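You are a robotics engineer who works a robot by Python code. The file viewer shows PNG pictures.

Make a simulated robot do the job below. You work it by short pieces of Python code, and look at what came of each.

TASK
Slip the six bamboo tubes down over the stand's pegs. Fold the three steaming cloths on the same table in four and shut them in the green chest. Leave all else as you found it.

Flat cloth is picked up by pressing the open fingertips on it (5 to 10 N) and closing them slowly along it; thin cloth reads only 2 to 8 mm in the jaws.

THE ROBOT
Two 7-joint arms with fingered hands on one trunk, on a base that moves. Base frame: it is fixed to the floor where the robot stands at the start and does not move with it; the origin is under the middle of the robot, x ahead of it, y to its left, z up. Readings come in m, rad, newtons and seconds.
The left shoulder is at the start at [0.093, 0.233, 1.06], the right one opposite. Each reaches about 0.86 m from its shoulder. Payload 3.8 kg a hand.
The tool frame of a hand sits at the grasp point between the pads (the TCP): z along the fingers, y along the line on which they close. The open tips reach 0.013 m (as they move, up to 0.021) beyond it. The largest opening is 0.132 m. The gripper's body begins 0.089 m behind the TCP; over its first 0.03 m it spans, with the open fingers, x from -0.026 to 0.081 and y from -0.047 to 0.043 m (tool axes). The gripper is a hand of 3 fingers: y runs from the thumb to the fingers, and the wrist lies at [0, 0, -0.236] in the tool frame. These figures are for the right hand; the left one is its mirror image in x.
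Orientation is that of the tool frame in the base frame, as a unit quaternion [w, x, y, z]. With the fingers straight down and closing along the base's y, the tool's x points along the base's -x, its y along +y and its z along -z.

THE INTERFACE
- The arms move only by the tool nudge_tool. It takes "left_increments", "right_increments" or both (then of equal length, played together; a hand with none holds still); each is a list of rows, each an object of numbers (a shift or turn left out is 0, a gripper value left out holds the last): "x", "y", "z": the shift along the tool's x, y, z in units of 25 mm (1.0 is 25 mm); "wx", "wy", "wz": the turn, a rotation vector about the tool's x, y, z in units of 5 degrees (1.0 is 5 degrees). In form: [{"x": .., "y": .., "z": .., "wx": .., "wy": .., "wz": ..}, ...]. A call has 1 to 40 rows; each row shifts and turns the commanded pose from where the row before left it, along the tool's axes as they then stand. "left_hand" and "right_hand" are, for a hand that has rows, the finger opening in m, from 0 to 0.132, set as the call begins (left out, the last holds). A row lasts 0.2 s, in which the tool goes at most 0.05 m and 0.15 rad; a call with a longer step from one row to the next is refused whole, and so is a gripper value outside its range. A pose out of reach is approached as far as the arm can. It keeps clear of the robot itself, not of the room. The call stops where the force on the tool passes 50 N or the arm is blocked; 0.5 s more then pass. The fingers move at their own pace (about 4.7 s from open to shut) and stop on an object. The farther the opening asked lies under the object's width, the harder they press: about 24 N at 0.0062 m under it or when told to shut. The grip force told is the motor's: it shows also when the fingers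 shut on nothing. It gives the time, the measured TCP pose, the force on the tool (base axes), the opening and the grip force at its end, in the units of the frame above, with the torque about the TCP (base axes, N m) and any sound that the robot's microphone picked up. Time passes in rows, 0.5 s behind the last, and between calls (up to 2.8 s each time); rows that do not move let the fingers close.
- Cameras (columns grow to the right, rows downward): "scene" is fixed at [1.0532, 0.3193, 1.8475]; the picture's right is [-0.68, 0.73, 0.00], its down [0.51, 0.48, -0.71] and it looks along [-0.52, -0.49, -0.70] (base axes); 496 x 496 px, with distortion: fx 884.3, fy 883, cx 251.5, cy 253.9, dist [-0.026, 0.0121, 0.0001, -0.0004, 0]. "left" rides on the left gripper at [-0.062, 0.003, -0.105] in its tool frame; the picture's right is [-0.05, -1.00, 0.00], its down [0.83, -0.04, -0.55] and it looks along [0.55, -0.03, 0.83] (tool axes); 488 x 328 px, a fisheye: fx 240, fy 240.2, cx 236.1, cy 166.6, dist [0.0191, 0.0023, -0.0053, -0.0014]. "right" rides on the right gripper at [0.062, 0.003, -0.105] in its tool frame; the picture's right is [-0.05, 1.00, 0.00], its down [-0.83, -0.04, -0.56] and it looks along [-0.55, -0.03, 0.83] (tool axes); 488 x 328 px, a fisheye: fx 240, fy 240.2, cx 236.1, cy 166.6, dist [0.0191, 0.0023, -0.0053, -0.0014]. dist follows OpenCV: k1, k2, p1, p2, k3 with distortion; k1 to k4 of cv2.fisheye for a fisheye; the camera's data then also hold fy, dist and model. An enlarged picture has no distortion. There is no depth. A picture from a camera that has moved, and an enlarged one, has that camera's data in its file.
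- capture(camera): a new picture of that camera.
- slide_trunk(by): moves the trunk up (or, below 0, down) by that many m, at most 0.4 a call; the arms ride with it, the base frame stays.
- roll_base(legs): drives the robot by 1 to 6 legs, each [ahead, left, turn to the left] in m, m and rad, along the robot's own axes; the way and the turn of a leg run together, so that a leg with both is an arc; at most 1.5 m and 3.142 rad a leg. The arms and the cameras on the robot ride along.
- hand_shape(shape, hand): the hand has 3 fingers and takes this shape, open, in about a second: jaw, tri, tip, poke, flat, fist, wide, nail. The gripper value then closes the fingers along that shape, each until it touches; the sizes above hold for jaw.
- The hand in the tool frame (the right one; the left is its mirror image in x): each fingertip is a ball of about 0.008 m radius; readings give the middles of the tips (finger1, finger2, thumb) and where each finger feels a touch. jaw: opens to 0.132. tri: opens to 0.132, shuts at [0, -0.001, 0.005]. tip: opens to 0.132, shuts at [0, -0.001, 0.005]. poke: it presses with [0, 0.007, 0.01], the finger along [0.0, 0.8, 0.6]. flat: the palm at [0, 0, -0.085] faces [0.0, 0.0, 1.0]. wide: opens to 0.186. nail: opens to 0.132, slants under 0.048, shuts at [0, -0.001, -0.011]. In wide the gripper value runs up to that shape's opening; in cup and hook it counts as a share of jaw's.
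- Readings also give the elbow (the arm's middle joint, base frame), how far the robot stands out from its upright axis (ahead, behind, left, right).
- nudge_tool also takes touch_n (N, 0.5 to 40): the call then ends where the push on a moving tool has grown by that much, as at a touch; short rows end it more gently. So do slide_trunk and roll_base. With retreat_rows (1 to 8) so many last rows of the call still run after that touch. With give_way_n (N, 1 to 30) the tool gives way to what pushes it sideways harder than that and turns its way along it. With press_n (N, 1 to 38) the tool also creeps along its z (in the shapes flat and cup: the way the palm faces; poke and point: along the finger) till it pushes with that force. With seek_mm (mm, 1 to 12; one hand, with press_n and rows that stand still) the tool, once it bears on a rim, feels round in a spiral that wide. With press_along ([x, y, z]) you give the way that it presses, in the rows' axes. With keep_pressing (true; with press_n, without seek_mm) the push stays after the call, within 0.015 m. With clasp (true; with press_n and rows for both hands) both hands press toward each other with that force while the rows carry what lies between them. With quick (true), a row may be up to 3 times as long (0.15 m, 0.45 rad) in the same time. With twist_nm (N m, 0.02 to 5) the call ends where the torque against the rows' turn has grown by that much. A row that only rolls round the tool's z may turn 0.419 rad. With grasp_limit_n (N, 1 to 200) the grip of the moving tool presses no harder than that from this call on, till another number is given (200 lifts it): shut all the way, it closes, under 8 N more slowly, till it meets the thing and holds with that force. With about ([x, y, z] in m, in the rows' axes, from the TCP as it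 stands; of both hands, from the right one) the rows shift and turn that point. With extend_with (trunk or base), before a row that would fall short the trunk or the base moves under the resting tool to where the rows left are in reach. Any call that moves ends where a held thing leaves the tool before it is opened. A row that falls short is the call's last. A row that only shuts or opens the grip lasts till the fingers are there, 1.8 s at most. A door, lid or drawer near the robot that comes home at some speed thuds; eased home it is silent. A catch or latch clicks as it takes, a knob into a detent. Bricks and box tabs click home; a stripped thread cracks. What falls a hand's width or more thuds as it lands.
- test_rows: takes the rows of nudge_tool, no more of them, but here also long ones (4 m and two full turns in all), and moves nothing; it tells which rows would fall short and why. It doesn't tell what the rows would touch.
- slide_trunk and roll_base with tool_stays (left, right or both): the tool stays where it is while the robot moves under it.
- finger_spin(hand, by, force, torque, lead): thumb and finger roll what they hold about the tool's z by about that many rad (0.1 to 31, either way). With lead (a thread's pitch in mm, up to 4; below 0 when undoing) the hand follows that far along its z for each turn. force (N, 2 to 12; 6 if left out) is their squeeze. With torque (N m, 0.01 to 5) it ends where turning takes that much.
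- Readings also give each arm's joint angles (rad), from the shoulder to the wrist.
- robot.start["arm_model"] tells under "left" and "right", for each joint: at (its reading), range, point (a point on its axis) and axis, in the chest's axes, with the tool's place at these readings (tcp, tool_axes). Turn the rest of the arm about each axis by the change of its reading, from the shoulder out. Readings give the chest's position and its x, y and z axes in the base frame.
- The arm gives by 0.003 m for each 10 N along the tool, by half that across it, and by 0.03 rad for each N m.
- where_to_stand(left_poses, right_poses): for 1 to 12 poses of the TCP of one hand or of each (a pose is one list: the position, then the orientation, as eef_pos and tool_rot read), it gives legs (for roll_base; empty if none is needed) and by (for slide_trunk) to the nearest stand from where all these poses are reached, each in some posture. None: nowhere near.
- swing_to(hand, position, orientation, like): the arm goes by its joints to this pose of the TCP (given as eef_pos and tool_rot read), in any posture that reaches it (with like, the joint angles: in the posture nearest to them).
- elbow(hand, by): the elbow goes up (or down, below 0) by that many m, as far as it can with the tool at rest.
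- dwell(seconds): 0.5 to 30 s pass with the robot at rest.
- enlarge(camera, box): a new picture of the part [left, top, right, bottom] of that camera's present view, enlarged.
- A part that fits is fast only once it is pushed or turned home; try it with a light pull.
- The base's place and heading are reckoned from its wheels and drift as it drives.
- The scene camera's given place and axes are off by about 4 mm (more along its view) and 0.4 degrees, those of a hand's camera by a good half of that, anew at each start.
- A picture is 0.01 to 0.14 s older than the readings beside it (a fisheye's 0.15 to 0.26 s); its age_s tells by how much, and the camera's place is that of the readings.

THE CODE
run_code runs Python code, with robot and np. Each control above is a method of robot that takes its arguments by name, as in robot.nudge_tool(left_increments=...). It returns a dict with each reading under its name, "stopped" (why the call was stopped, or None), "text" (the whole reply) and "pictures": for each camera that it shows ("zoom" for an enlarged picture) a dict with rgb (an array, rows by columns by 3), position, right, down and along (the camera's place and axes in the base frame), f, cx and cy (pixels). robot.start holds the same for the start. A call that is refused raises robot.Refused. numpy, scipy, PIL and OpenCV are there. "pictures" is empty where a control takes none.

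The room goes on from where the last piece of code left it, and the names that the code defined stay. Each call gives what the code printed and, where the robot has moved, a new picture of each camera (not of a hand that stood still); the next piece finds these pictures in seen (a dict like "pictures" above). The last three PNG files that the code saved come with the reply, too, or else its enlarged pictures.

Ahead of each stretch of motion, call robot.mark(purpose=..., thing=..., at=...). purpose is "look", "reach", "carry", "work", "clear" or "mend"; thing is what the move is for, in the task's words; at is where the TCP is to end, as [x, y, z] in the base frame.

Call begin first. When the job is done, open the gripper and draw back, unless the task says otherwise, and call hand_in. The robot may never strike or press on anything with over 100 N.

Request:
begin()

```text
The code runs in /workdir/runs/start0.
time: 0.0
left_eef_pos: [0.507, -0.0037, 0.9855]
left_tool_rot: [-0.003, -0.002, 1.0, 0.002]
left_contact_force: [0.0, 0.0, 0.0]
left_ft_torque: [0.0, 0.0, 0.0]
left_gripper_width: 0.1318
left_finger_force: 0.1
left_shape: jaw
left_fingertips: [[-0.0114, 0.0746, 0.0046], [0.0126, 0.0734, 0.0049], [0.0, -0.0757, 0.0041]]
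left_joint angles: [2.337, 0.714, -1.288, 1.443, -1.264, 1.738, -0.286]
left_elbow: [0.3981, 0.267, 1.1651]
right_eef_pos: [0.2507, -0.2757, 1.1362]
right_tool_rot: [-0.001, 0.0, 1.0, 0.0]
right_contact_force: [0.0, 0.0, 0.0]
right_ft_torque: [0.0, 0.0, 0.0]
right_gripper_width: 0.1318
right_finger_force: 0.0
right_shape: jaw
right_fingertips: [[0.0128, 0.0743, 0.0056], [-0.0122, 0.074, 0.0053], [-0.0008, -0.0756, 0.0044]]
right_joint angles: [2.796, -0.222, 1.178, 2.15, 0.557, 2.009, -0.161]
right_elbow: [0.276, -0.0182, 1.2229]
trunk travel left (down, up): [-0.349, 0.132]
robot x, y, heading: [-0.0002, 0.0049, 0.003]
stands out: [0.59, 0.28, 0.33, 0.36]
chest position: [0.0468, -0.0, 1.0484]
chest axes: [[0.8736, 0.0, -0.4867], [0.0, 1.0, 0.0], [0.4867, 0.0, 0.8736]]
at 0 s; pictures: scene, right, left
```

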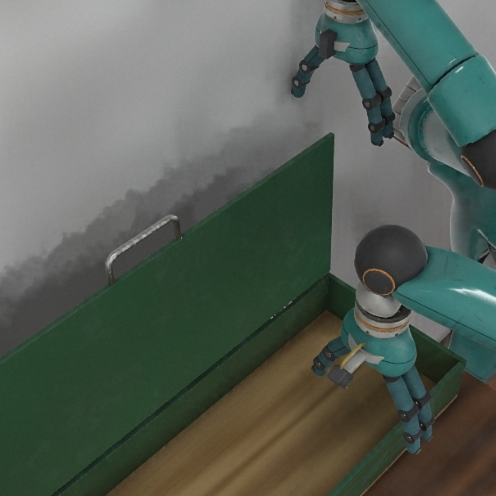

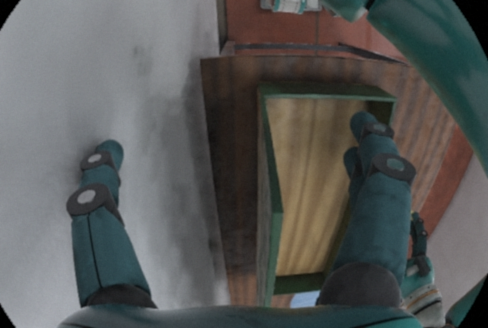

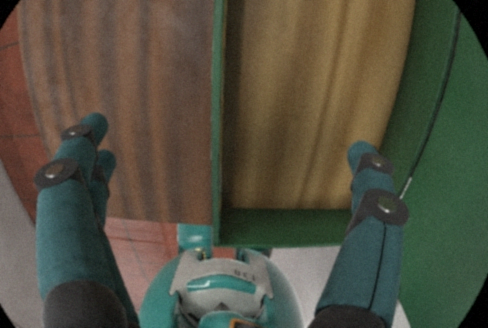

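```python
import json
s=robot.start
for k,v in s.items():
    if k in('pictures','text'): continue
    print(k, v)
for c,p in s['pictures'].items():
    print(c,{k:(v if k!='rgb' else v.shape) for k,v in p.items()})
from PIL import Image
for c,p in s['pictures'].items():
    im=Image.fromarray(p['rgb']); im=im.resize((im.width*2,im.height*2),Image.LANCZOS); im.save(f'{c}.png')
print([m for m in dir(robot) if not m.startswith('_')])
```

```text
stopped None
time 0.0
left_eef_pos [0.507, -0.0037, 0.9855]
left_tool_rot [-0.003, -0.002, 1.0, 0.002]
left_contact_force [0.0, 0.0, 0.0]
left_ft_torque [0.0, 0.0, 0.0]
left_gripper_width 0.1318
left_finger_force 0.1
left_shape jaw
left_fingertips [[-0.0114, 0.0746, 0.0046], [0.0126, 0.0734, 0.0049], [0.0, -0.0757, 0.0041]]
left_joint angles [2.337, 0.714, -1.288, 1.443, -1.264, 1.738, -0.286]
left_elbow [0.3981, 0.267, 1.1651]
right_eef_pos [0.2507, -0.2757, 1.1362]
right_tool_rot [-0.001, 0.0, 1.0, 0.0]
right_contact_force [0.0, 0.0, 0.0]
right_ft_torque [0.0, 0.0, 0.0]
right_gripper_width 0.1318
right_finger_force 0.0
right_shape jaw
right_fingertips [[0.0128, 0.0743, 0.0056], [-0.0122, 0.074, 0.0053], [-0.0008, -0.0756, 0.0044]]
right_joint angles [2.796, -0.222, 1.178, 2.15, 0.557, 2.009, -0.161]
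right_elbow [0.276, -0.0182, 1.2229]
trunk travel left (down, up) [-0.349, 0.132]
robot x, y, heading [-0.0002, 0.0049, 0.003]
stands out [0.59, 0.28, 0.33, 0.36]
chest position [0.0468, -0.0, 1.0484]
chest axes [[0.8736, 0.0, -0.4867], [0.0, 1.0, 0.0], [0.4867, 0.0, 0.8736]]
arm_model {'left': {'at': [2.33734, 0.71436, -1.28735, 1.44356, -1.26414, 1.7387, -0.28693], 'range': [[-1.15192, 2.96706], [-0.40143, 2.56563], [-2.56563, 2.56563], [0.03491, 2.51327], [-2.86234, 2.86234], [-2.00713, 2.00713], [-3.00197, 3.00197]], 'point': [[0.02, 0.1739, 0.0], [0.0347, 0.2327, 0.033], [0.0985, 0.2518, 0.1032], [0.2498, 0.2673, 0.2725], [0.2848, 0.1867, 0.3197], [0.3187, -0.0046, 0.3762], [0.3452, -0.0044, 0.3281]], 'axis': [[0.0, -0.9553, -0.2955], [-0.6936, -0.2129, 0.6882], [-0.6594, -0.1971, -0.7255], [0.7471, -0.0632, -0.6617], [-0.1675, 0.9454, -0.2794], [0.8388, 0.2856, 0.4636], [-0.4828, -0.0035, 0.8757]], 'slides': [False, False, False, False, False, False, False], 'tcp': [0.4328, -0.0038, 0.1693], 'tool_axes': [[-0.8757, -0.0027, -0.4828], [-0.004, 1.0, 0.0017], [0.4828, 0.0035, -0.8757]]}, 'right': {'at': [2.79619, -0.22166, 1.17775, 2.1499, 0.55746, 2.00957, -0.1597], 'range': [[-1.15192, 2.96706], [-0.40143, 2.56563], [-2.56563, 2.56563], [0.03491, 2.51327], [-2.86234, 2.86234], [-2.00713, 2.00713], [-3.00197, 3.00197]], 'point': [[0.02, -0.1739, 0.0], [0.0269, -0.2312, 0.0378], [0.0553, -0.1619, 0.099], [0.1155, -0.0177, 0.2645], [0.0879, -0.0948, 0.3215], [0.0207, -0.2756, 0.3826], [0.0474, -0.2756, 0.3345]], 'axis': [[0.0, -0.9553, 0.2955], [0.9409, -0.1001, -0.3235], [0.2936, 0.7171, 0.6321], [0.9338, -0.3566, -0.0291], [-0.3319, -0.8936, 0.3022], [0.8632, -0.1585, 0.4794], [0.4855, -0.0005, -0.8743]], 'slides': [False, False, False, False, False, False, False], 'tcp':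 [0.1354, -0.2757, 0.176], 'tool_axes': [[-0.8743, -0.0006, -0.4855], [-0.0003, 1.0, -0.0008], [0.4855, -0.0005, -0.8743]]}}
scene {'position': array([1.0532, 0.3193, 1.8475]), 'right': array([-0.6829,  0.7305,  0.    ]), 'down': array([ 0.5108,  0.4775, -0.7149]), 'along': array([-0.5223, -0.4882, -0.6992]), 'f': 884.3, 'cx': 251.5, 'cy': 253.9, 'fy': 883.0, 'dist': array([-0.026 ,  0.0121,  0.0001, -0.0004,  0.    ]), 'model': 'radial', 'age_s': 0.02, 'rgb': (496, 496, 3)}
right {'position': array([ 0.1891, -0.2728,  1.2415]), 'right': array([ 0.0527,  0.9986, -0.0015]), 'down': array([ 0.8322, -0.0431,  0.5527]), 'along': array([ 0.5519, -0.0304, -0.8334]), 'f': 240.0, 'cx': 236.1, 'cy': 166.6, 'fy': 240.2, 'dist': array([ 0.0191,  0.0023, -0.0053, -0.0014]), 'model': 'fisheye', 'age_s': 0.241, 'rgb': (328, 488, 3)}
left {'position': array([ 0.5696, -0.0012,  1.0898]), 'right': array([ 0.0535, -0.9986, -0.003 ]), 'down': array([-0.8271, -0.046 ,  0.5602]), 'along': array([-0.5595, -0.0275, -0.8284]), 'f': 240.0, 'cx': 236.1, 'cy': 166.6, 'fy': 240.2, 'dist': array([ 0.0191,  0.0023, -0.0053, -0.0014]), 'model': 'fisheye', 'age_s': 0.176, 'rgb': (328, 488, 3)}
['Refused', 'start']
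at 0 s; pictures: scene.png, right.png, left.png
```

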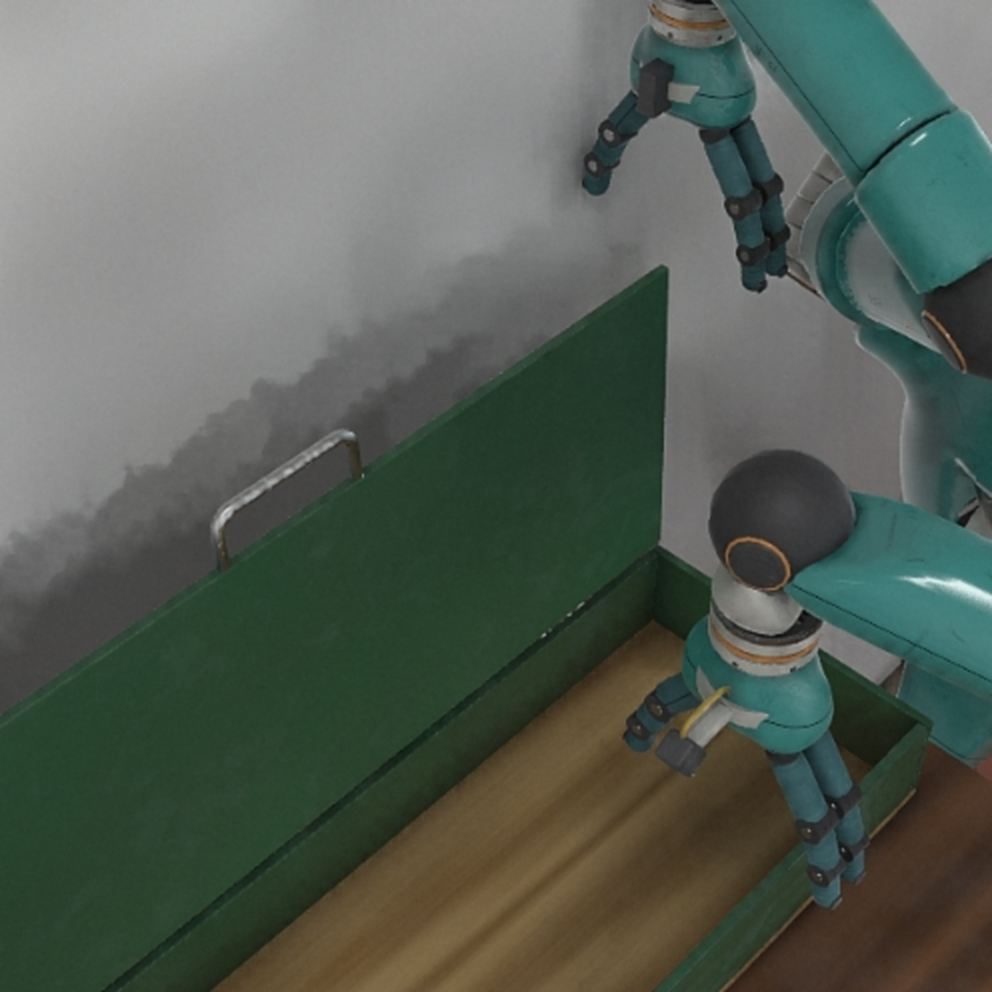

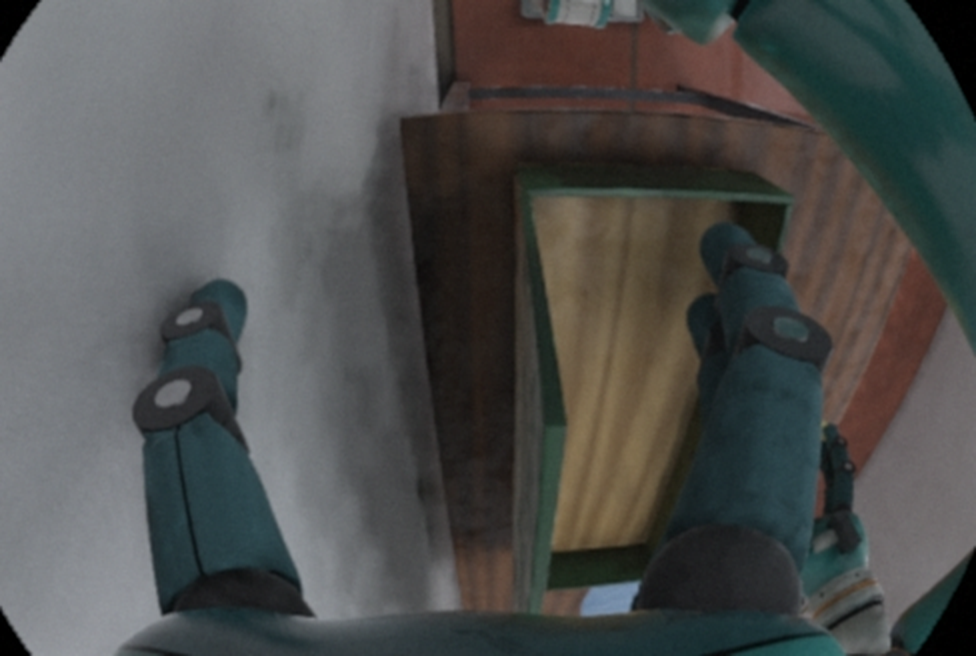

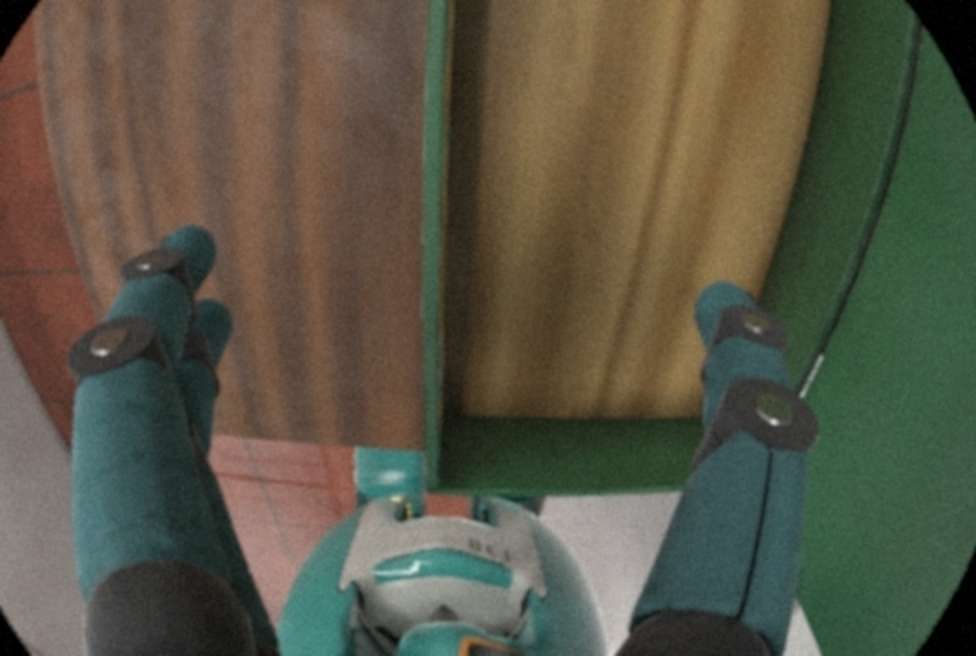

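```python
import cv2
from scipy.spatial.transform import Rotation as Rot
from PIL import Image, ImageDraw
np.set_printoptions(precision=4,suppress=True,linewidth=160)
def camR(p): return np.stack([p['right'],p['down'],p['along']],1)
def ray(p,uv):
    uv=np.array(uv,float).reshape(-1,1,2)
    K=np.array([[p['f'],0,p['cx']],[0,p.get('fy',p['f']),p['cy']],[0,0,1.]])
    m=p.get('model')
    if m=='fisheye':
        xd=(uv[:,0,0]-K[0,2])/K[0,0]; yd=(uv[:,0,1]-K[1,2])/K[1,1]
        rd=np.hypot(xd,yd); th=rd.copy(); k=p['dist']
        for _ in range(20):
            t2=th*th
            f=th*(1+k[0]*t2+k[1]*t2**2+k[2]*t2**3+k[3]*t2**4)-rd
            df=1+3*k[0]*t2+5*k[1]*t2**2+7*k[2]*t2**3+9*k[3]*t2**4
            th=th-f/df
        s=np.sin(th)/np.maximum(rd,1e-9)
        d=np.stack([xd*s,yd*s,np.cos(th)],1)
    else:
        dist=np.array(p['dist'],float) if p.get('dist') is not None else np.zeros(5)
        n=cv2.undistortPoints(uv,K,dist).reshape(-1,2)
        d=np.c_[n,np.ones(len(n))]
    d=d@camR(p).T
    d/=np.linalg.norm(d,axis=1,keepdims=True)
    return d
def onz(p,uv,z):
    d=ray(p,uv); o=np.array(p['position'])
    r=o+d*((z-o[2])/d[:,2:3])
    return r[0] if np.ndim(uv)==1 else r
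def onplane(p,uv,axis,val):
    d=ray(p,uv); o=np.array(p['position'])
    r=o+d*((val-o[axis])/d[:,axis:axis+1])
    return r[0] if np.ndim(uv)==1 else r
def proj(p,X):
    X=np.array(X,float); one=X.ndim==1; X=X.reshape(-1,3)
    c=(X-np.array(p['position']))@camR(p)
    fx=p['f'];fy=p.get('fy',fx)
    if p.get('model')=='fisheye':
        r=np.hypot(c[:,0],c[:,1]); th=np.arctan2(r,c[:,2]); k=p['dist'];t2=th*th
        rd=th*(1+k[0]*t2+k[1]*t2**2+k[2]*t2**3+k[3]*t2**4)
        rd=np.where(th>1.5,50,rd)
        s=rd/np.maximum(r,1e-12)
        uv=np.stack([fx*c[:,0]*s+p['cx'],fy*c[:,1]*s+p['cy']],1)
    else:
        x=c[:,0]/c[:,2];y=c[:,1]/c[:,2]
        if p.get('dist') is not None and len(p['dist'])==5:
            k1,k2,p1,p2,k3=p['dist']; r2=x*x+y*y; g=1+k1*r2+k2*r2*r2+k3*r2**3
            x,y=x*g+2*p1*x*y+p2*(r2+2*x*x), y*g+p1*(r2+2*y*y)+2*p2*x*y
        uv=np.stack([fx*x+p['cx'],fy*y+p['cy']],1)
        uv[c[:,2]<=0]=-1e4
    return uv[0] if one else uv
def tri(obs):
    A=np.zeros((3,3));b=np.zeros(3);L=[]
    for p,uv in obs:
        d=ray(p,uv)[0];o=np.array(p['position']);M=np.eye(3)-np.outer(d,d);A+=M;b+=M@o;L.append((M,o))
    X=np.linalg.solve(A,b)
    return X,[round(float(np.linalg.norm(M@(X-o))),4) for M,o in L]
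def save(p,name,s=2,box=None,gain=1.0):
    im=Image.fromarray(np.clip(p['rgb'].astype(float)*gain,0,255).astype(np.uint8))
    if box: im=im.crop(box)
    im.resize((int(im.width*s),int(im.height*s)),Image.LANCZOS).save(name)
S0=robot.start['pictures']
sc,r0,l0=S0['scene'],S0['right'],S0['left']
print('lid top near corner',tri([(sc,(332,133)),(r0,(277,213))]))
print('chest top near-left corner',tri([(sc,(466,361)),(r0,(397,98)),(l0,(214,246))]))
print('chest floor near-right corner',tri([(sc,(327,310)),(r0,(266,98))]))
print('hinge corner',tri([(sc,(330,274)),(r0,(260,86))]))
z=robot.enlarge(camera='right',box=[200,200,400,328])
print({k:v for k,v in z['pictures']['zoom'].items() if k!='rgb'}, z['pictures']['zoom']['rgb'].shape)
```

```text
lid top near corner (array([ 0.2865, -0.2531,  1.1431]), [0.0016, 0.0016])
chest top near-left corner (array([0.2934, 0.0108, 0.8843]), [0.0059, 0.0069, 0.0051])
chest floor near-right corner (array([ 0.3127, -0.2226,  0.8376]), [0.0063, 0.0063])
hinge corner (array([ 0.2819, -0.2401,  0.8803]), [0.0021, 0.0021])
{'position': array([ 0.1891, -0.2728,  1.2415]), 'right': array([ 0.0527,  0.9986, -0.0015]), 'down': array([ 0.8322, -0.0431,  0.5527]), 'along': array([ 0.5519, -0.0304, -0.8334]), 'f': 419.7, 'cx': 74.3, 'cy': 10.7, 'age_s': 0.241} (488, 488, 3)
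at 0 s; pictures: 002_zoom.png
```

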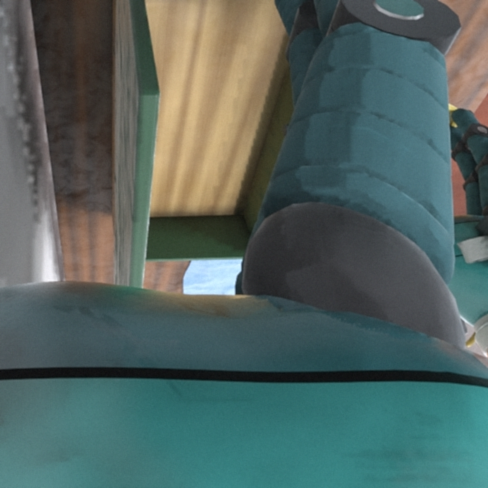

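```python
for z in (0.80,0.82):
    print('z',z)
    print('table near right corner',onz(r0,(201,59),z))
    print('table near edge r',onz(r0,[(250,56),(330,57),(405,63)],z))
    print('table right edge r',onz(r0,[(208,150),(220,245),(230,300)],z))
    print('table left edge r',onz(r0,[(455,128),(440,165),(422,205)],z))
    print('table near edge l',onz(l0,[(108,217),(150,220),(210,224)],z))
    print('table left edge l',onz(l0,[(18,10),(22,70),(35,120),(50,157)],z))
    print('scene table edge',onz(sc,[(466,372),(494,391)],z))
    print('scene chest bottom',onz(sc,[(457,397),(362,494)],z))
print('far wall top', onz(r0,[(276,293),(315,291)],0.88), 'bottom',onz(r0,[(277,276),(322,272)],0.83))
print('cloth',onz(r0,[(293,295),(318,292),(291,307)],0.82))
print('wall foot', onz(r0,[(226,5),(226,35)],0.0), onz(r0,[(474,153),(430,238)],0))
print('wall foot l', onz(l0,[(1,162),(35,228)],0.0))
z=robot.enlarge(camera='right',box=[330,60,488,260])
z=robot.enlarge(camera='left',box=[0,100,260,328])
z=robot.enlarge(camera='scene',box=[60,170,220,330])
```

```text
z 0.8
table near right corner [ 0.2463 -0.3398  0.8   ]
table near edge r [[ 0.2465 -0.2517  0.8   ]
 [ 0.2466 -0.1017  0.8   ]
 [ 0.2423  0.0746  0.8   ]]
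table right edge r [[ 0.4362 -0.3462  0.8   ]
 [ 0.7559 -0.3509  0.8   ]
 [ 1.1416 -0.3491  0.8   ]]
table left edge r [[0.3879 0.304  0.8   ]
 [0.5062 0.2961 0.8   ]
 [0.6589 0.2961 0.8   ]]
table near edge l [[0.2422 0.2311 0.8   ]
 [0.2467 0.1411 0.8   ]
 [0.2478 0.0291 0.8   ]]
table left edge l [[0.6305 0.3205 0.8   ]
 [0.5346 0.3278 0.8   ]
 [0.4479 0.325  0.8   ]
 [0.376  0.3174 0.8   ]]
scene table edge [[ 0.2365 -0.0056  0.8   ]
 [ 0.2382  0.044   0.8   ]]
scene chest bottom [[0.2844 0.0103 0.8   ]
 [0.5041 0.007  0.8   ]]
z 0.82
table near right corner [ 0.2437 -0.3367  0.82  ]
table near edge r [[ 0.2439 -0.2526  0.82  ]
 [ 0.244  -0.1095  0.82  ]
 [ 0.2399  0.0588  0.82  ]]
table right edge r [[ 0.425  -0.3429  0.82  ]
 [ 0.7302 -0.3474  0.82  ]
 [ 1.0985 -0.3456  0.82  ]]
table left edge r [[0.3789 0.2779 0.82  ]
 [0.4919 0.2703 0.82  ]
 [0.6377 0.2703 0.82  ]]
table near edge l [[0.2648 0.2151 0.82  ]
 [0.269  0.1313 0.82  ]
 [0.27   0.027  0.82  ]]
table left edge l [[0.6263 0.2983 0.82  ]
 [0.5371 0.3051 0.82  ]
 [0.4563 0.3025 0.82  ]
 [0.3894 0.2954 0.82  ]]
scene table edge [[0.2521 0.0006 0.82  ]
 [0.2538 0.0493 0.82  ]]
scene chest bottom [[0.299  0.0162 0.82  ]
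 [0.5146 0.013  0.82  ]]
far wall top [[ 0.9288 -0.1821  0.88  ]
 [ 0.944  -0.047   0.88  ]] bottom [[ 0.9011 -0.1758  0.83  ]
 [ 0.9042 -0.0197  0.83  ]]
cloth [[ 1.0836 -0.0969  0.82  ]
 [ 1.0825  0.0057  0.82  ]
 [ 1.2089 -0.0891  0.82  ]]
wall foot [[ 0.0848 -0.3175  0.    ]
 [ 0.2368 -0.3267  0.    ]] [[0.9763 1.7745 0.    ]
 [2.0692 1.7768 0.    ]]
wall foot l [[-0.2264  1.8383  0.    ]
 [-0.9837  1.8525  0.    ]]
at 0 s; pictures: 003_zoom.png, 004_zoom.png, 005_zoom.png
```

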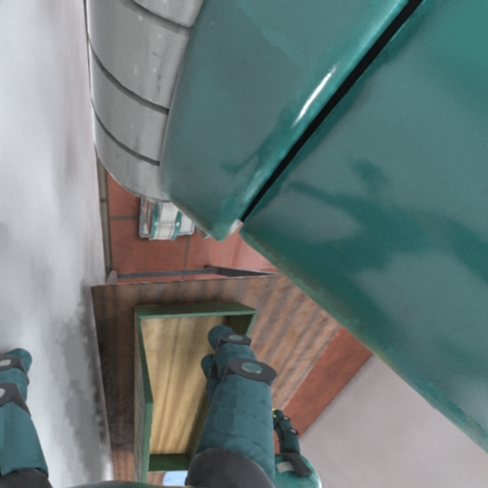

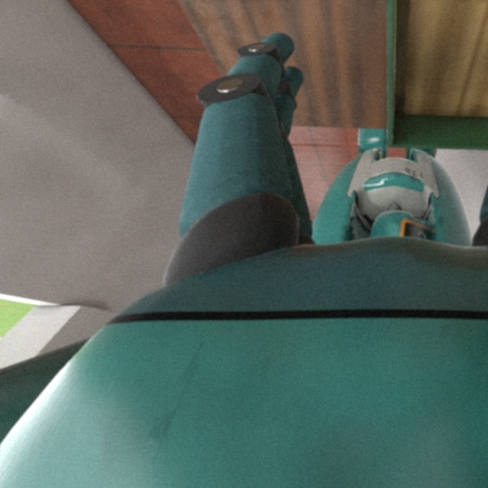

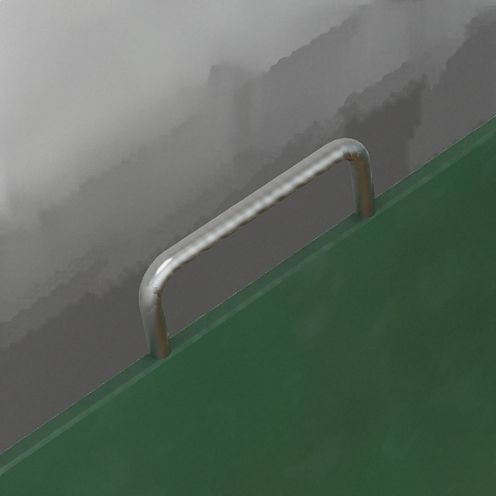

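```python
from scipy.spatial.transform import Slerp
from scipy.optimize import least_squares
ST={k:v for k,v in robot.start.items() if k not in('pictures','text')}
def upd(r):
    for k,v in r.items():
        if k not in('pictures','text'): ST[k]=v
    return r
def q2R(q): q=np.array(q,float); return Rot.from_quat([q[1],q[2],q[3],q[0]]).as_matrix()
def R2q(R): q=Rot.from_matrix(R).as_quat(); return [float(q[3]),float(q[0]),float(q[1]),float(q[2])]
def pose(h): return np.array(ST[h+'_eef_pos'],float), q2R(ST[h+'_tool_rot'])
def Rz(d): return Rot.from_euler('z',d,degrees=True).as_matrix()
def Ry(d): return Rot.from_euler('y',d,degrees=True).as_matrix()
def Rx(d): return Rot.from_euler('x',d,degrees=True).as_matrix()
def Rzy(z,y):
    z=np.array(z,float);z/=np.linalg.norm(z);y=np.array(y,float);y=y-z*(y@z);y/=np.linalg.norm(y)
    return np.stack([np.cross(y,z),y,z],1)
RD=np.diag([-1.,1,-1])
def rows_from(poses):
    rows=[]
    for (p0,R0),(p1,R1) in zip(poses[:-1],poses[1:]):
        d=R0.T@(p1-p0)/0.025; w=Rot.from_matrix(R0.T@R1).as_rotvec()/np.radians(5)
        rows.append(dict(x=float(d[0]),y=float(d[1]),z=float(d[2]),wx=float(w[0]),wy=float(w[1]),wz=float(w[2])))
    return rows
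def seg(a,b,step=0.04,rstep=0.13,n=None):
    (p0,R0),(p1,R1)=a,b
    p0=np.array(p0,float);p1=np.array(p1,float)
    rv=Rot.from_matrix(R0.T@R1).as_rotvec()
    if n is None: n=max(1,int(np.ceil(max(np.linalg.norm(p1-p0)/step,np.linalg.norm(rv)/rstep)-1e-6)))
    return [(p0+(p1-p0)*t,R0@Rot.from_rotvec(rv*t).as_matrix()) for t in np.arange(1,n+1)/n]
AM=robot.start['arm_model']
def fk_chest(h,q):
    m=AM[h]; R=np.eye(3); t=np.zeros(3); pts=[]
    for i in range(7):
        ax=np.array(m['axis'][i]);ax=ax/np.linalg.norm(ax); pt=np.array(m['point'][i])
        pts.append(R@pt+t)
        Ri=Rot.from_rotvec(ax*(q[i]-m['at'][i])).as_matrix()
        t=R@(pt-Ri@pt)+t; R=R@Ri
    return R@np.array(m['tcp'])+t, R@np.array(m['tool_axes']).T, np.array(pts)
def chest(): return np.array(ST['chest position']),np.array(ST['chest axes']).T
def fk(h,q,ch=None):
    c,C=ch if ch is not None else chest(); p,R,pts=fk_chest(h,q); return c+C@p,C@R,c+pts@C.T
for h in('left','right'):
    p,R,pts=fk(h,ST[h+'_joint angles']); print(h,p,'\n',R,'\n',pts)
pL,RL=pose('left')
for sgn in (1,-1):
    tgt=(np.array([0.48,0.17,1.28]),Ry(-30)@Rz(179*sgn)@RD)
    P=[(pL,RL)]
    n=28
    for t in np.arange(1,n+1)/n:
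        P.append((pL+(tgt[0]-pL)*t,Ry(-30*t)@Rz(179*sgn*t)@RL))
    r=robot.test_rows(left_increments=rows_from(P))
    print(sgn,r['text']); print({k:v for k,v in r.items() if k!='text'})
```

```text
left [ 0.5074 -0.0039  0.9853] 
 [[-1.     -0.0041 -0.0049]
 [-0.0041  1.      0.0034]
 [ 0.0049  0.0033 -1.    ]] 
 [[ 0.0643  0.1739  1.0387]
 [ 0.0932  0.2327  1.0603]
 [ 0.1831  0.2518  1.0906]
 [ 0.3977  0.2672  1.1647]
 [ 0.4513  0.1866  1.1889]
 [ 0.5085 -0.0047  1.2216]
 [ 0.5082 -0.0045  1.1667]]
right [ 0.2507 -0.2758  1.1362] 
 [[-1.0001 -0.002  -0.0022]
 [-0.002   1.     -0.001 ]
 [ 0.0023 -0.0011 -1.0001]] 
 [[ 0.0643 -0.1739  1.0387]
 [ 0.0887 -0.2312  1.0683]
 [ 0.1433 -0.1619  1.1079]
 [ 0.2764 -0.0176  1.2232]
 [ 0.2801 -0.0947  1.2864]
 [ 0.2512 -0.2755  1.3725]
 [ 0.2511 -0.2756  1.3175]]
1 every row is in reach
left fingertips at the last pose, as now bent (base frame): [[0.471, 0.096, 1.27], [0.492, 0.096, 1.282], [0.483, 0.245, 1.277]]
{'stopped': None, 'every row is in reach': '', 'left fingertips at the last pose, as now bent (base frame)': [[0.471, 0.096, 1.27], [0.492, 0.096, 1.282], [0.483, 0.245, 1.277]], 'pictures': {}}
-1 left hand would fall short: row 24, 25, 26, 27, 28 (row 24: joint 6, 7 at its end (1 is at the shoulder); short by 0.013 m and 0.122 rad; another posture of the arm reaches the last pose; with extend_with the robot looks for a place from which the rows are in reach)
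left fingertips at the last pose, as now bent (base frame): [[0.474, 0.096, 1.271], [0.494, 0.096, 1.283], [0.481, 0.245, 1.276]]
{'stopped': None, 'left hand would fall short': 'row 24, 25, 26, 27, 28 (row 24: joint 6, 7 at its end (1 is at the shoulder); short by 0.013 m and 0.122 rad; another posture of the arm reaches the last pose; with extend_with the robot looks for a place from which the rows are in reach)', 'left fingertips at the last pose, as now bent (base frame)': [[0.474, 0.096, 1.271], [0.494, 0.096, 1.283], [0.481, 0.245, 1.276]], 'pictures': {}}
at 0 s; pictures: scene
```

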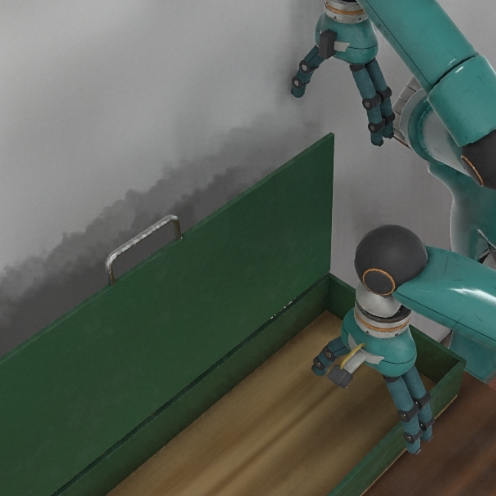

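```python
def brief(r):
    ks=['time','stopped']+[k for k in r if any(s in k for s in('eef_pos','tool_rot','force','torque','width','joint','elbow','robot x','sound','trunk','touch','short','heard'))]
    print('; '.join(f'{k}={r[k]}' for k in dict.fromkeys(ks) if k in r))
pL,RL=pose('left'); tp=np.array([0.45,0.20,1.24]); n=24
P=[(pL,RL)]+[(pL+(tp-pL)*np.array([t,t,min(1,t*1.3)]),Ry(-25*t)@Rz(175*t)@RL) for t in np.arange(1,n+1)/n]
rows=rows_from(P)
print(robot.test_rows(left_increments=rows)['text'])
robot.mark(purpose='look',thing='bamboo tubes and stand',at=tp.tolist())
r=upd(robot.nudge_tool(left_increments=rows)); print(r['text'])
```

```text
every row is in reach
left fingertips at the last pose, as now bent (base frame): [[0.436, 0.127, 1.228], [0.457, 0.125, 1.238], [0.458, 0.275, 1.238]]
time: 5.2
left_eef_pos: [0.45, 0.2005, 1.2399]
left_tool_rot: [-0.007, 0.974, -0.042, 0.221]
left_contact_force: [-0.2, -0.4, 0.2]
left_ft_torque: [0.09, 0.0, 0.04]
left_gripper_width: 0.1318
left_finger_force: 0.1
left_shape: jaw
left_fingertips: [[-0.0114, 0.0746, 0.0046], [0.0126, 0.0734, 0.0049], [0.0, -0.0757, 0.0041]]
left_joint angles: [2.911, 1.314, -1.384, 1.649, -1.173, 1.923, 2.506]
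left_elbow: [0.2471, 0.4208, 1.2779]
right_eef_pos: [0.2506, -0.2754, 1.1363]
right_tool_rot: [-0.001, 0.0, 1.0, 0.0]
right_contact_force: [0.1, 0.3, 0.1]
right_ft_torque: [-0.04, 0.0, 0.0]
right_gripper_width: 0.1318
right_finger_force: 0.0
right_shape: jaw
right_fingertips: [[0.0128, 0.0743, 0.0056], [-0.0122, 0.074, 0.0053], [-0.0008, -0.0756, 0.0044]]
right_joint angles: [2.794, -0.222, 1.178, 2.152, 0.559, 2.009, -0.161]
right_elbow: [0.276, -0.018, 1.2239]
left joints allow a turn about the tool's z of: [5.411, -0.524]
trunk travel left (down, up): [-0.349, 0.132]
robot x, y, heading: [-0.0002, 0.0049, 0.003]
stands out: [0.47, 0.28, 0.49, 0.36]
chest position: [0.0466, 0.0003, 1.0489]
chest axes: [[0.8739, -0.0001, -0.4861], [0.0, 1.0, -0.0003], [0.4861, 0.0003, 0.8739]]
at 5 s; pictures: scene, left
```

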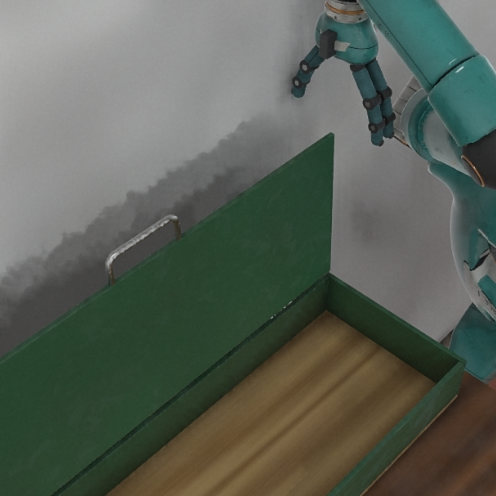

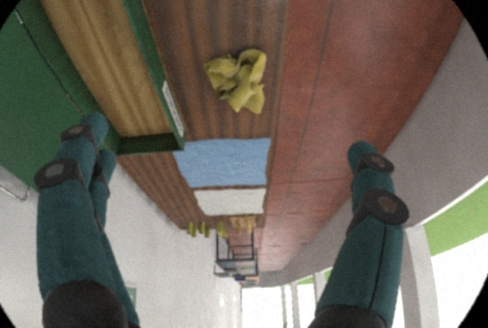

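```python
L1=seen['left']; SC1=seen['scene']
print({k:v for k,v in L1.items() if k!='rgb'})
def zoom(cam,box,name=None,rot=False,s=2):
    z=robot.enlarge(camera=cam,box=list(box))['pictures']['zoom']
    if name:
        im=Image.fromarray(z['rgb']); im=im.resize((int(im.width*s),int(im.height*s)),Image.LANCZOS)
        if rot: im=im.rotate(180)
        im.save(name)
    return z
Z1=zoom('left',[175,170,285,280],'z1.png')
Z2=zoom('left',[150,30,300,180],'z2.png')
Z3=zoom('left',[160,120,290,250],'z3.png')
for z in (Z1,Z2,Z3): print({k:v for k,v in z.items() if k!='rgb'})
```

```text
{'position': array([0.3489, 0.203 , 1.3072]), 'right': array([0.0331, 0.9995, 0.0077]), 'down': array([ 0.5136, -0.0236,  0.8577]), 'along': array([ 0.8574, -0.0245, -0.514 ]), 'f': 240.0, 'cx': 236.1, 'cy': 166.6, 'fy': 240.2, 'dist': array([ 0.0191,  0.0023, -0.0053, -0.0014]), 'model': 'fisheye', 'age_s': 0.184}
{'position': array([0.3489, 0.203 , 1.3072]), 'right': array([0.0331, 0.9995, 0.0077]), 'down': array([ 0.5136, -0.0236,  0.8577]), 'along': array([ 0.8574, -0.0245, -0.514 ]), 'f': 965.3, 'cx': 271.7, 'cy': -13.7, 'age_s': 0.184}
{'position': array([0.3489, 0.203 , 1.3072]), 'right': array([0.0331, 0.9995, 0.0077]), 'down': array([ 0.5136, -0.0236,  0.8577]), 'along': array([ 0.8574, -0.0245, -0.514 ]), 'f': 673.7, 'cx': 282.7, 'cy': 448.3, 'age_s': 0.184}
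{'position': array([0.3489, 0.203 , 1.3072]), 'right': array([0.0331, 0.9995, 0.0077]), 'down': array([ 0.5136, -0.0236,  0.8577]), 'along': array([ 0.8574, -0.0245, -0.514 ]), 'f': 843.6, 'cx': 287.4, 'cy': 171.9, 'age_s': 0.184}
at 5 s; pictures: z1.png, z2.png, z3.png
```

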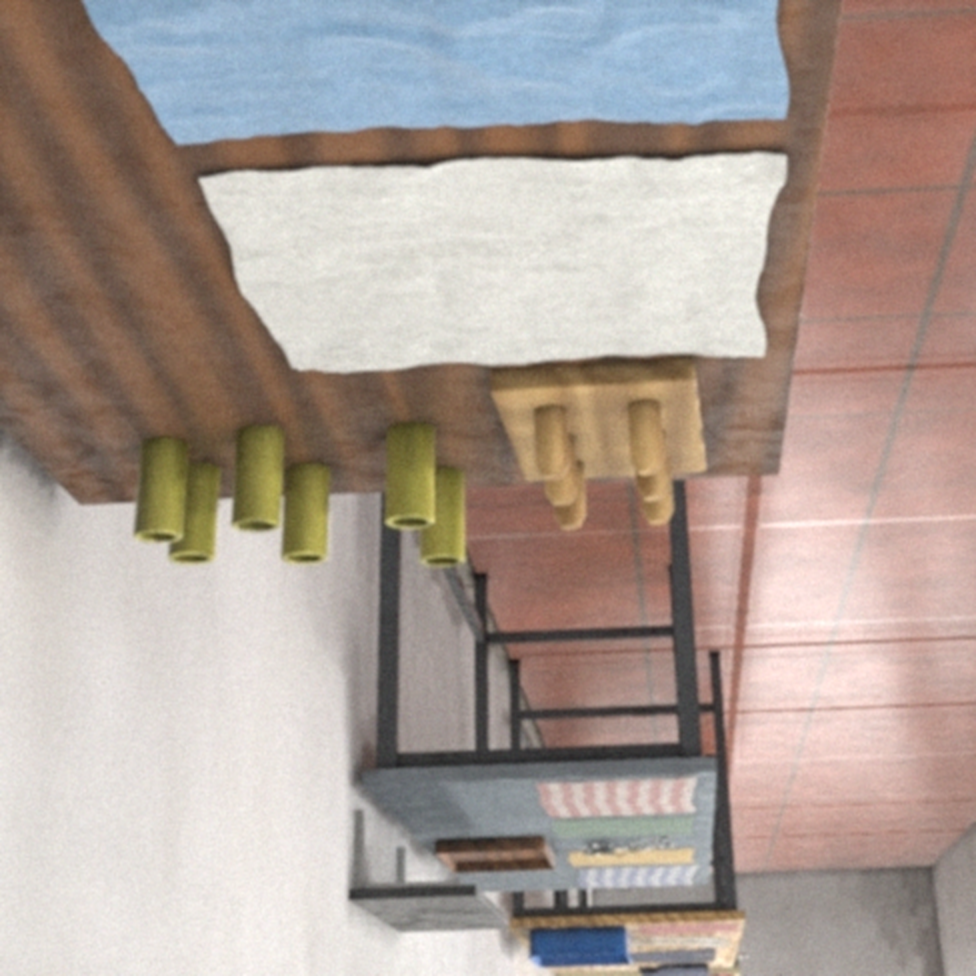

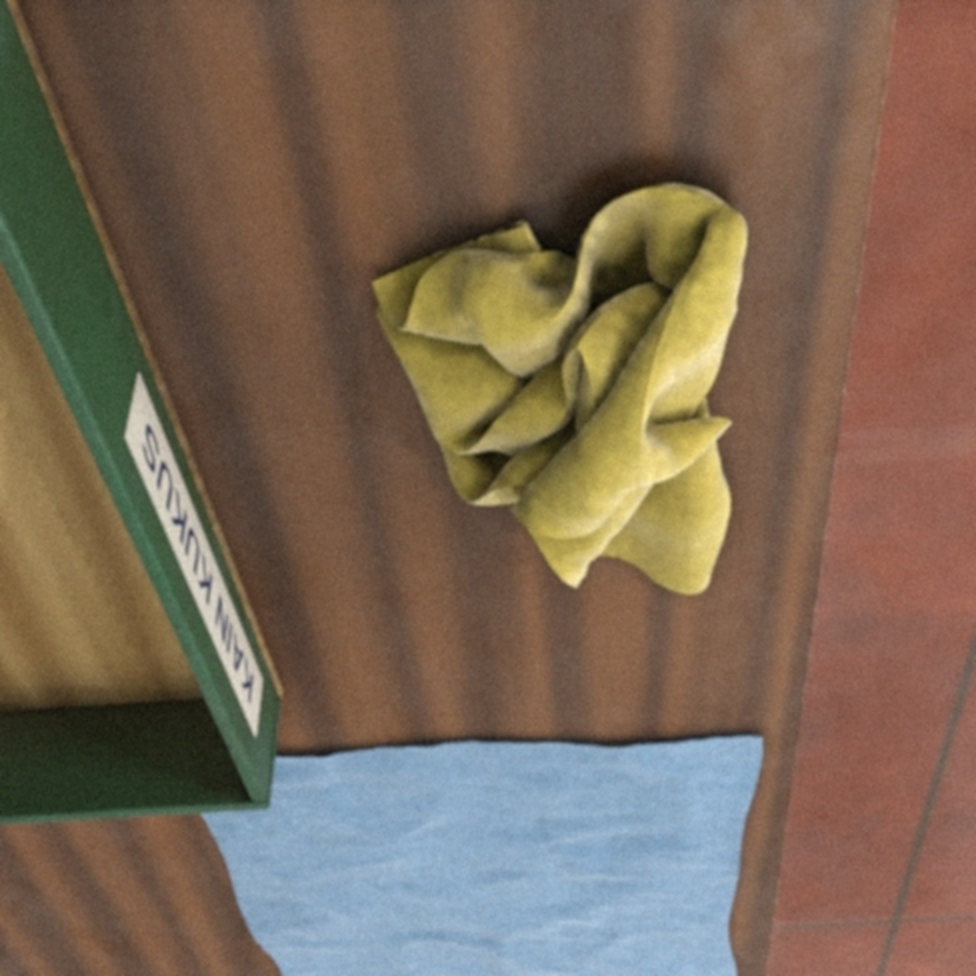

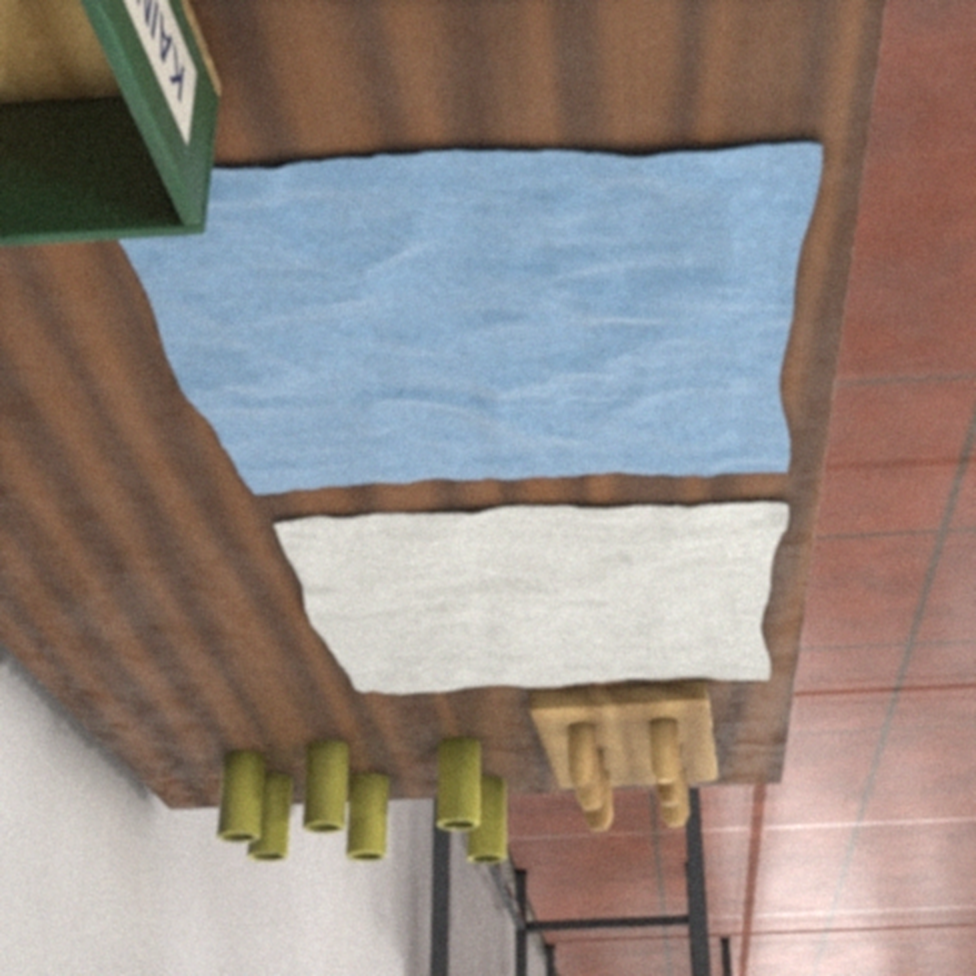

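```python
def u2(pts,s=2): return (np.array(pts,float)+0.5)/s-0.5
T=0.80
print('white',onz(Z1,u2([(200,179),(786,154),(766,356),(297,370)]),T))
print('blue',onz(Z3,u2([(821,143),(788,472),(253,494),(215,168),(120,242)]),T))
print('table far corners',onz(Z1,u2([(80,503),(779,472)]),T))
print('tube feet',onz(Z1,u2([(163,437),(200,462),(260,425),(308,462),(411,422),(444,466)]),T))
print('stand',onz(Z1,u2([(490,368),(695,358)]),T),onz(Z1,u2([(493,388),(697,377),(706,470),(527,480)]),T+0.02))
print('yellow',onz(Z2,u2([(373,283),(526,222),(731,422),(577,587),(705,592),(680,182)]),T+0.005))
print('chest far',onz(Z2,u2([(282,695)]),T),onz(Z2,u2([(269,806)]),0.875))
print('table edge',onz(Z3,u2([(882,0),(838,380),(780,780)]),T))
print('next table feet',onz(Z1,u2([(714,650),(670,563)]),0))
```

```text
white [[ 1.4333 -0.0424  0.8   ]
 [ 1.4153  0.3186  0.8   ]
 [ 1.773   0.3299  0.8   ]
 [ 1.7848 -0.0324  0.8   ]]
blue [[ 1.0092  0.3051  0.8   ]
 [ 1.3681  0.3159  0.8   ]
 [ 1.384  -0.0481  0.8   ]
 [ 1.0165  0.0057  0.8   ]
 [ 1.0786 -0.0584  0.8   ]]
table far corners [[ 2.1402 -0.2874  0.8   ]
 [ 2.0792  0.3616  0.8   ]]
tube feet [[ 1.9459 -0.1697  0.8   ]
 [ 2.0186 -0.1517  0.8   ]
 [ 1.9183 -0.0826  0.8   ]
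 [ 2.0242 -0.057   0.8   ]
 [ 1.9176  0.044   0.8   ]
 [ 2.0431  0.0618  0.8   ]]
stand [[1.7885 0.1173 0.8   ]
 [1.7745 0.2756 0.8   ]] [[1.7769 0.1204 0.82  ]
 [1.7603 0.2757 0.82  ]
 [2.0013 0.2918 0.82  ]
 [2.0219 0.1365 0.82  ]]
yellow [[0.6918 0.1161 0.805 ]
 [0.6676 0.1805 0.805 ]
 [0.7679 0.2685 0.805 ]
 [0.871  0.1954 0.805 ]
 [0.8774 0.2627 0.805 ]
 [0.6536 0.2407 0.805 ]]
chest far [[0.9577 0.0207 0.8   ]] [[0.9632 0.0198 0.875 ]]
table edge [[0.9085 0.3225 0.8   ]
 [1.2445 0.3369 0.8   ]
 [2.0781 0.3607 0.8   ]]
next table feet [[6.746  0.543  0.    ]
 [5.6338 0.3776 0.    ]]
at 5 s; pictures: none, as the robot has not moved
```

```python
def base(): return np.array(ST['robot x, y, heading'],float)
def legs_to(wps,start=None):
    cur=base().copy() if start is None else np.array(start,float); L=[]
    for w in wps:
        w=np.array(w,float); th=w[2]-cur[2]; c,s=np.cos(cur[2]),np.sin(cur[2])
        d=np.array([[c,s],[-s,c]])@(w[:2]-cur[:2])
        if abs(th)>1e-4:
            M=np.array([[np.sin(th),-(1-np.cos(th))],[1-np.cos(th),np.sin(th)]])/th
            d=np.linalg.solve(M,d)
        L.append([round(float(d[0]),4),round(float(d[1]),4),round(float(th),4)]); cur=w
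    return L
L=legs_to([(-0.03,0.85,0.003),(1.25,0.85,0.003),(1.9,0.85,-np.pi/2)]); print(L)
robot.mark(purpose='reach',thing='bamboo tubes',at=[2.1,0.40,1.24])
r=upd(robot.roll_base(legs=L)); print(r['text'])
```

```text
[[-0.0273, 0.8452, 0.0], [1.28, -0.0038, 0.0], [0.5115, 0.51, -1.5738]]
time: 11.6
left_eef_pos: [0.4444, 0.3821, 1.2399]
left_tool_rot: [-0.007, 0.974, -0.042, 0.221]
left_contact_force: [-0.3, -0.6, 0.1]
left_ft_torque: [0.1, -0.03, 0.06]
left_gripper_width: 0.1318
left_finger_force: 0.0
left_shape: jaw
left_fingertips: [[-0.0114, 0.0746, 0.0046], [0.0126, 0.0734, 0.0049], [0.0, -0.0757, 0.0041]]
left_joint angles: [2.911, 1.314, -1.382, 1.649, -1.171, 1.923, 2.508]
left_elbow: [0.2419, 0.6041, 1.2778]
right_eef_pos: [0.2448, -0.0937, 1.1364]
right_tool_rot: [-0.001, 0.0, 1.0, 0.0]
right_contact_force: [0.2, 0.2, 0.1]
right_ft_torque: [-0.04, 0.03, -0.01]
right_gripper_width: 0.1318
right_finger_force: 0.1
right_shape: jaw
right_fingertips: [[0.0128, 0.0743, 0.0056], [-0.0122, 0.074, 0.0053], [-0.0008, -0.0756, 0.0044]]
right_joint angles: [2.794, -0.222, 1.178, 2.152, 0.559, 2.009, -0.161]
right_elbow: [0.2709, 0.1649, 1.2231]
trunk travel left (down, up): [-0.35, 0.132]
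robot x, y, heading: [-0.007, 0.1783, -0.004]
stands out: [0.47, 0.28, 0.49, 0.36]
chest position: [0.0409, 0.1824, 1.0488]
chest axes: [[0.8739, -0.0008, -0.4862], [0.001, 1.0, 0.0], [0.4862, -0.0005, 0.8739]]
stops so far: 1
stopped in leg 1: the robot was blocked (the scanner: something stands in the base's way); the commanded pose is now the measured one
at 12 s; pictures: scene, right, left
```

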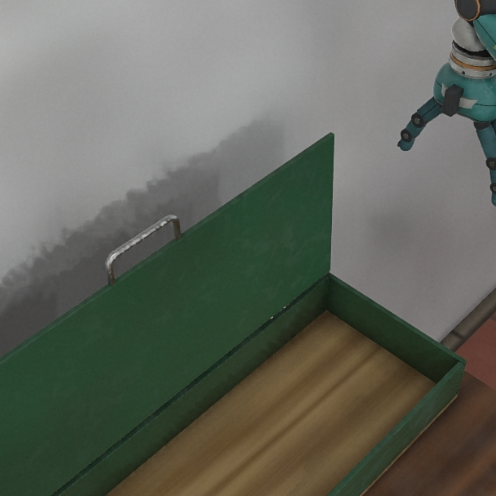

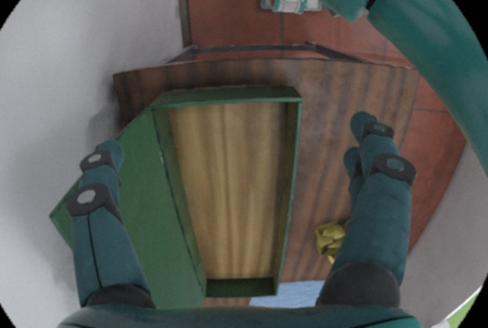

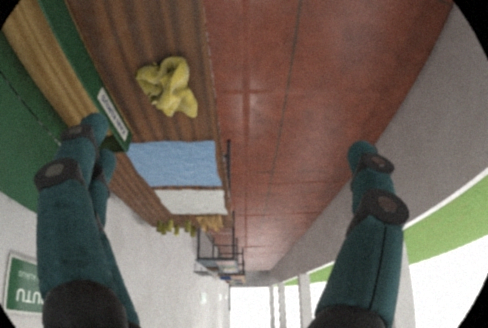

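```python
R2=seen['right'];L2=seen['left'];SC2=seen['scene']
Za=zoom('right',[160,0,380,100],'z1.png')
Zb=zoom('right',[300,0,488,150],'z2.png')
Zc=zoom('left',[150,100,300,250],'z3.png')
print('base part',onz(R2,[(262,8),(322,8),(290,14)],0.05))
print('frame',onz(R2,[(195,49),(310,48),(355,60)],0.15),onz(R2,[(195,49),(310,48)],0.0))
print('frame tri',tri([(r0,(230,43)),(R2,(192,46))]),tri([(r0,(340,44)),(R2,(310,45))]))
print('table corners',tri([(r0,(201,59)),(R2,(113,74))]),onz(R2,(418,70),0.8))
```

```text
base part [[0.1042 0.0315 0.05  ]
 [0.0925 0.3209 0.05  ]
 [0.132  0.1626 0.05  ]]
frame [[ 0.2761 -0.2783  0.15  ]
 [ 0.2879  0.2334  0.15  ]
 [ 0.3313  0.4637  0.15  ]] [[ 0.2889 -0.3041  0.    ]
 [ 0.3024  0.278   0.    ]]
frame tri (array([ 0.2714, -0.308 ,  0.054 ]), [0.0035, 0.0035]) (array([ 0.2903,  0.3099, -0.1116]), [0.0056, 0.0056])
table corners (array([ 0.2465, -0.3408,  0.7929]), [0.0008, 0.0008]) [0.2471 0.2973 0.8   ]
at 12 s; pictures: z1.png, z2.png, z3.png
```

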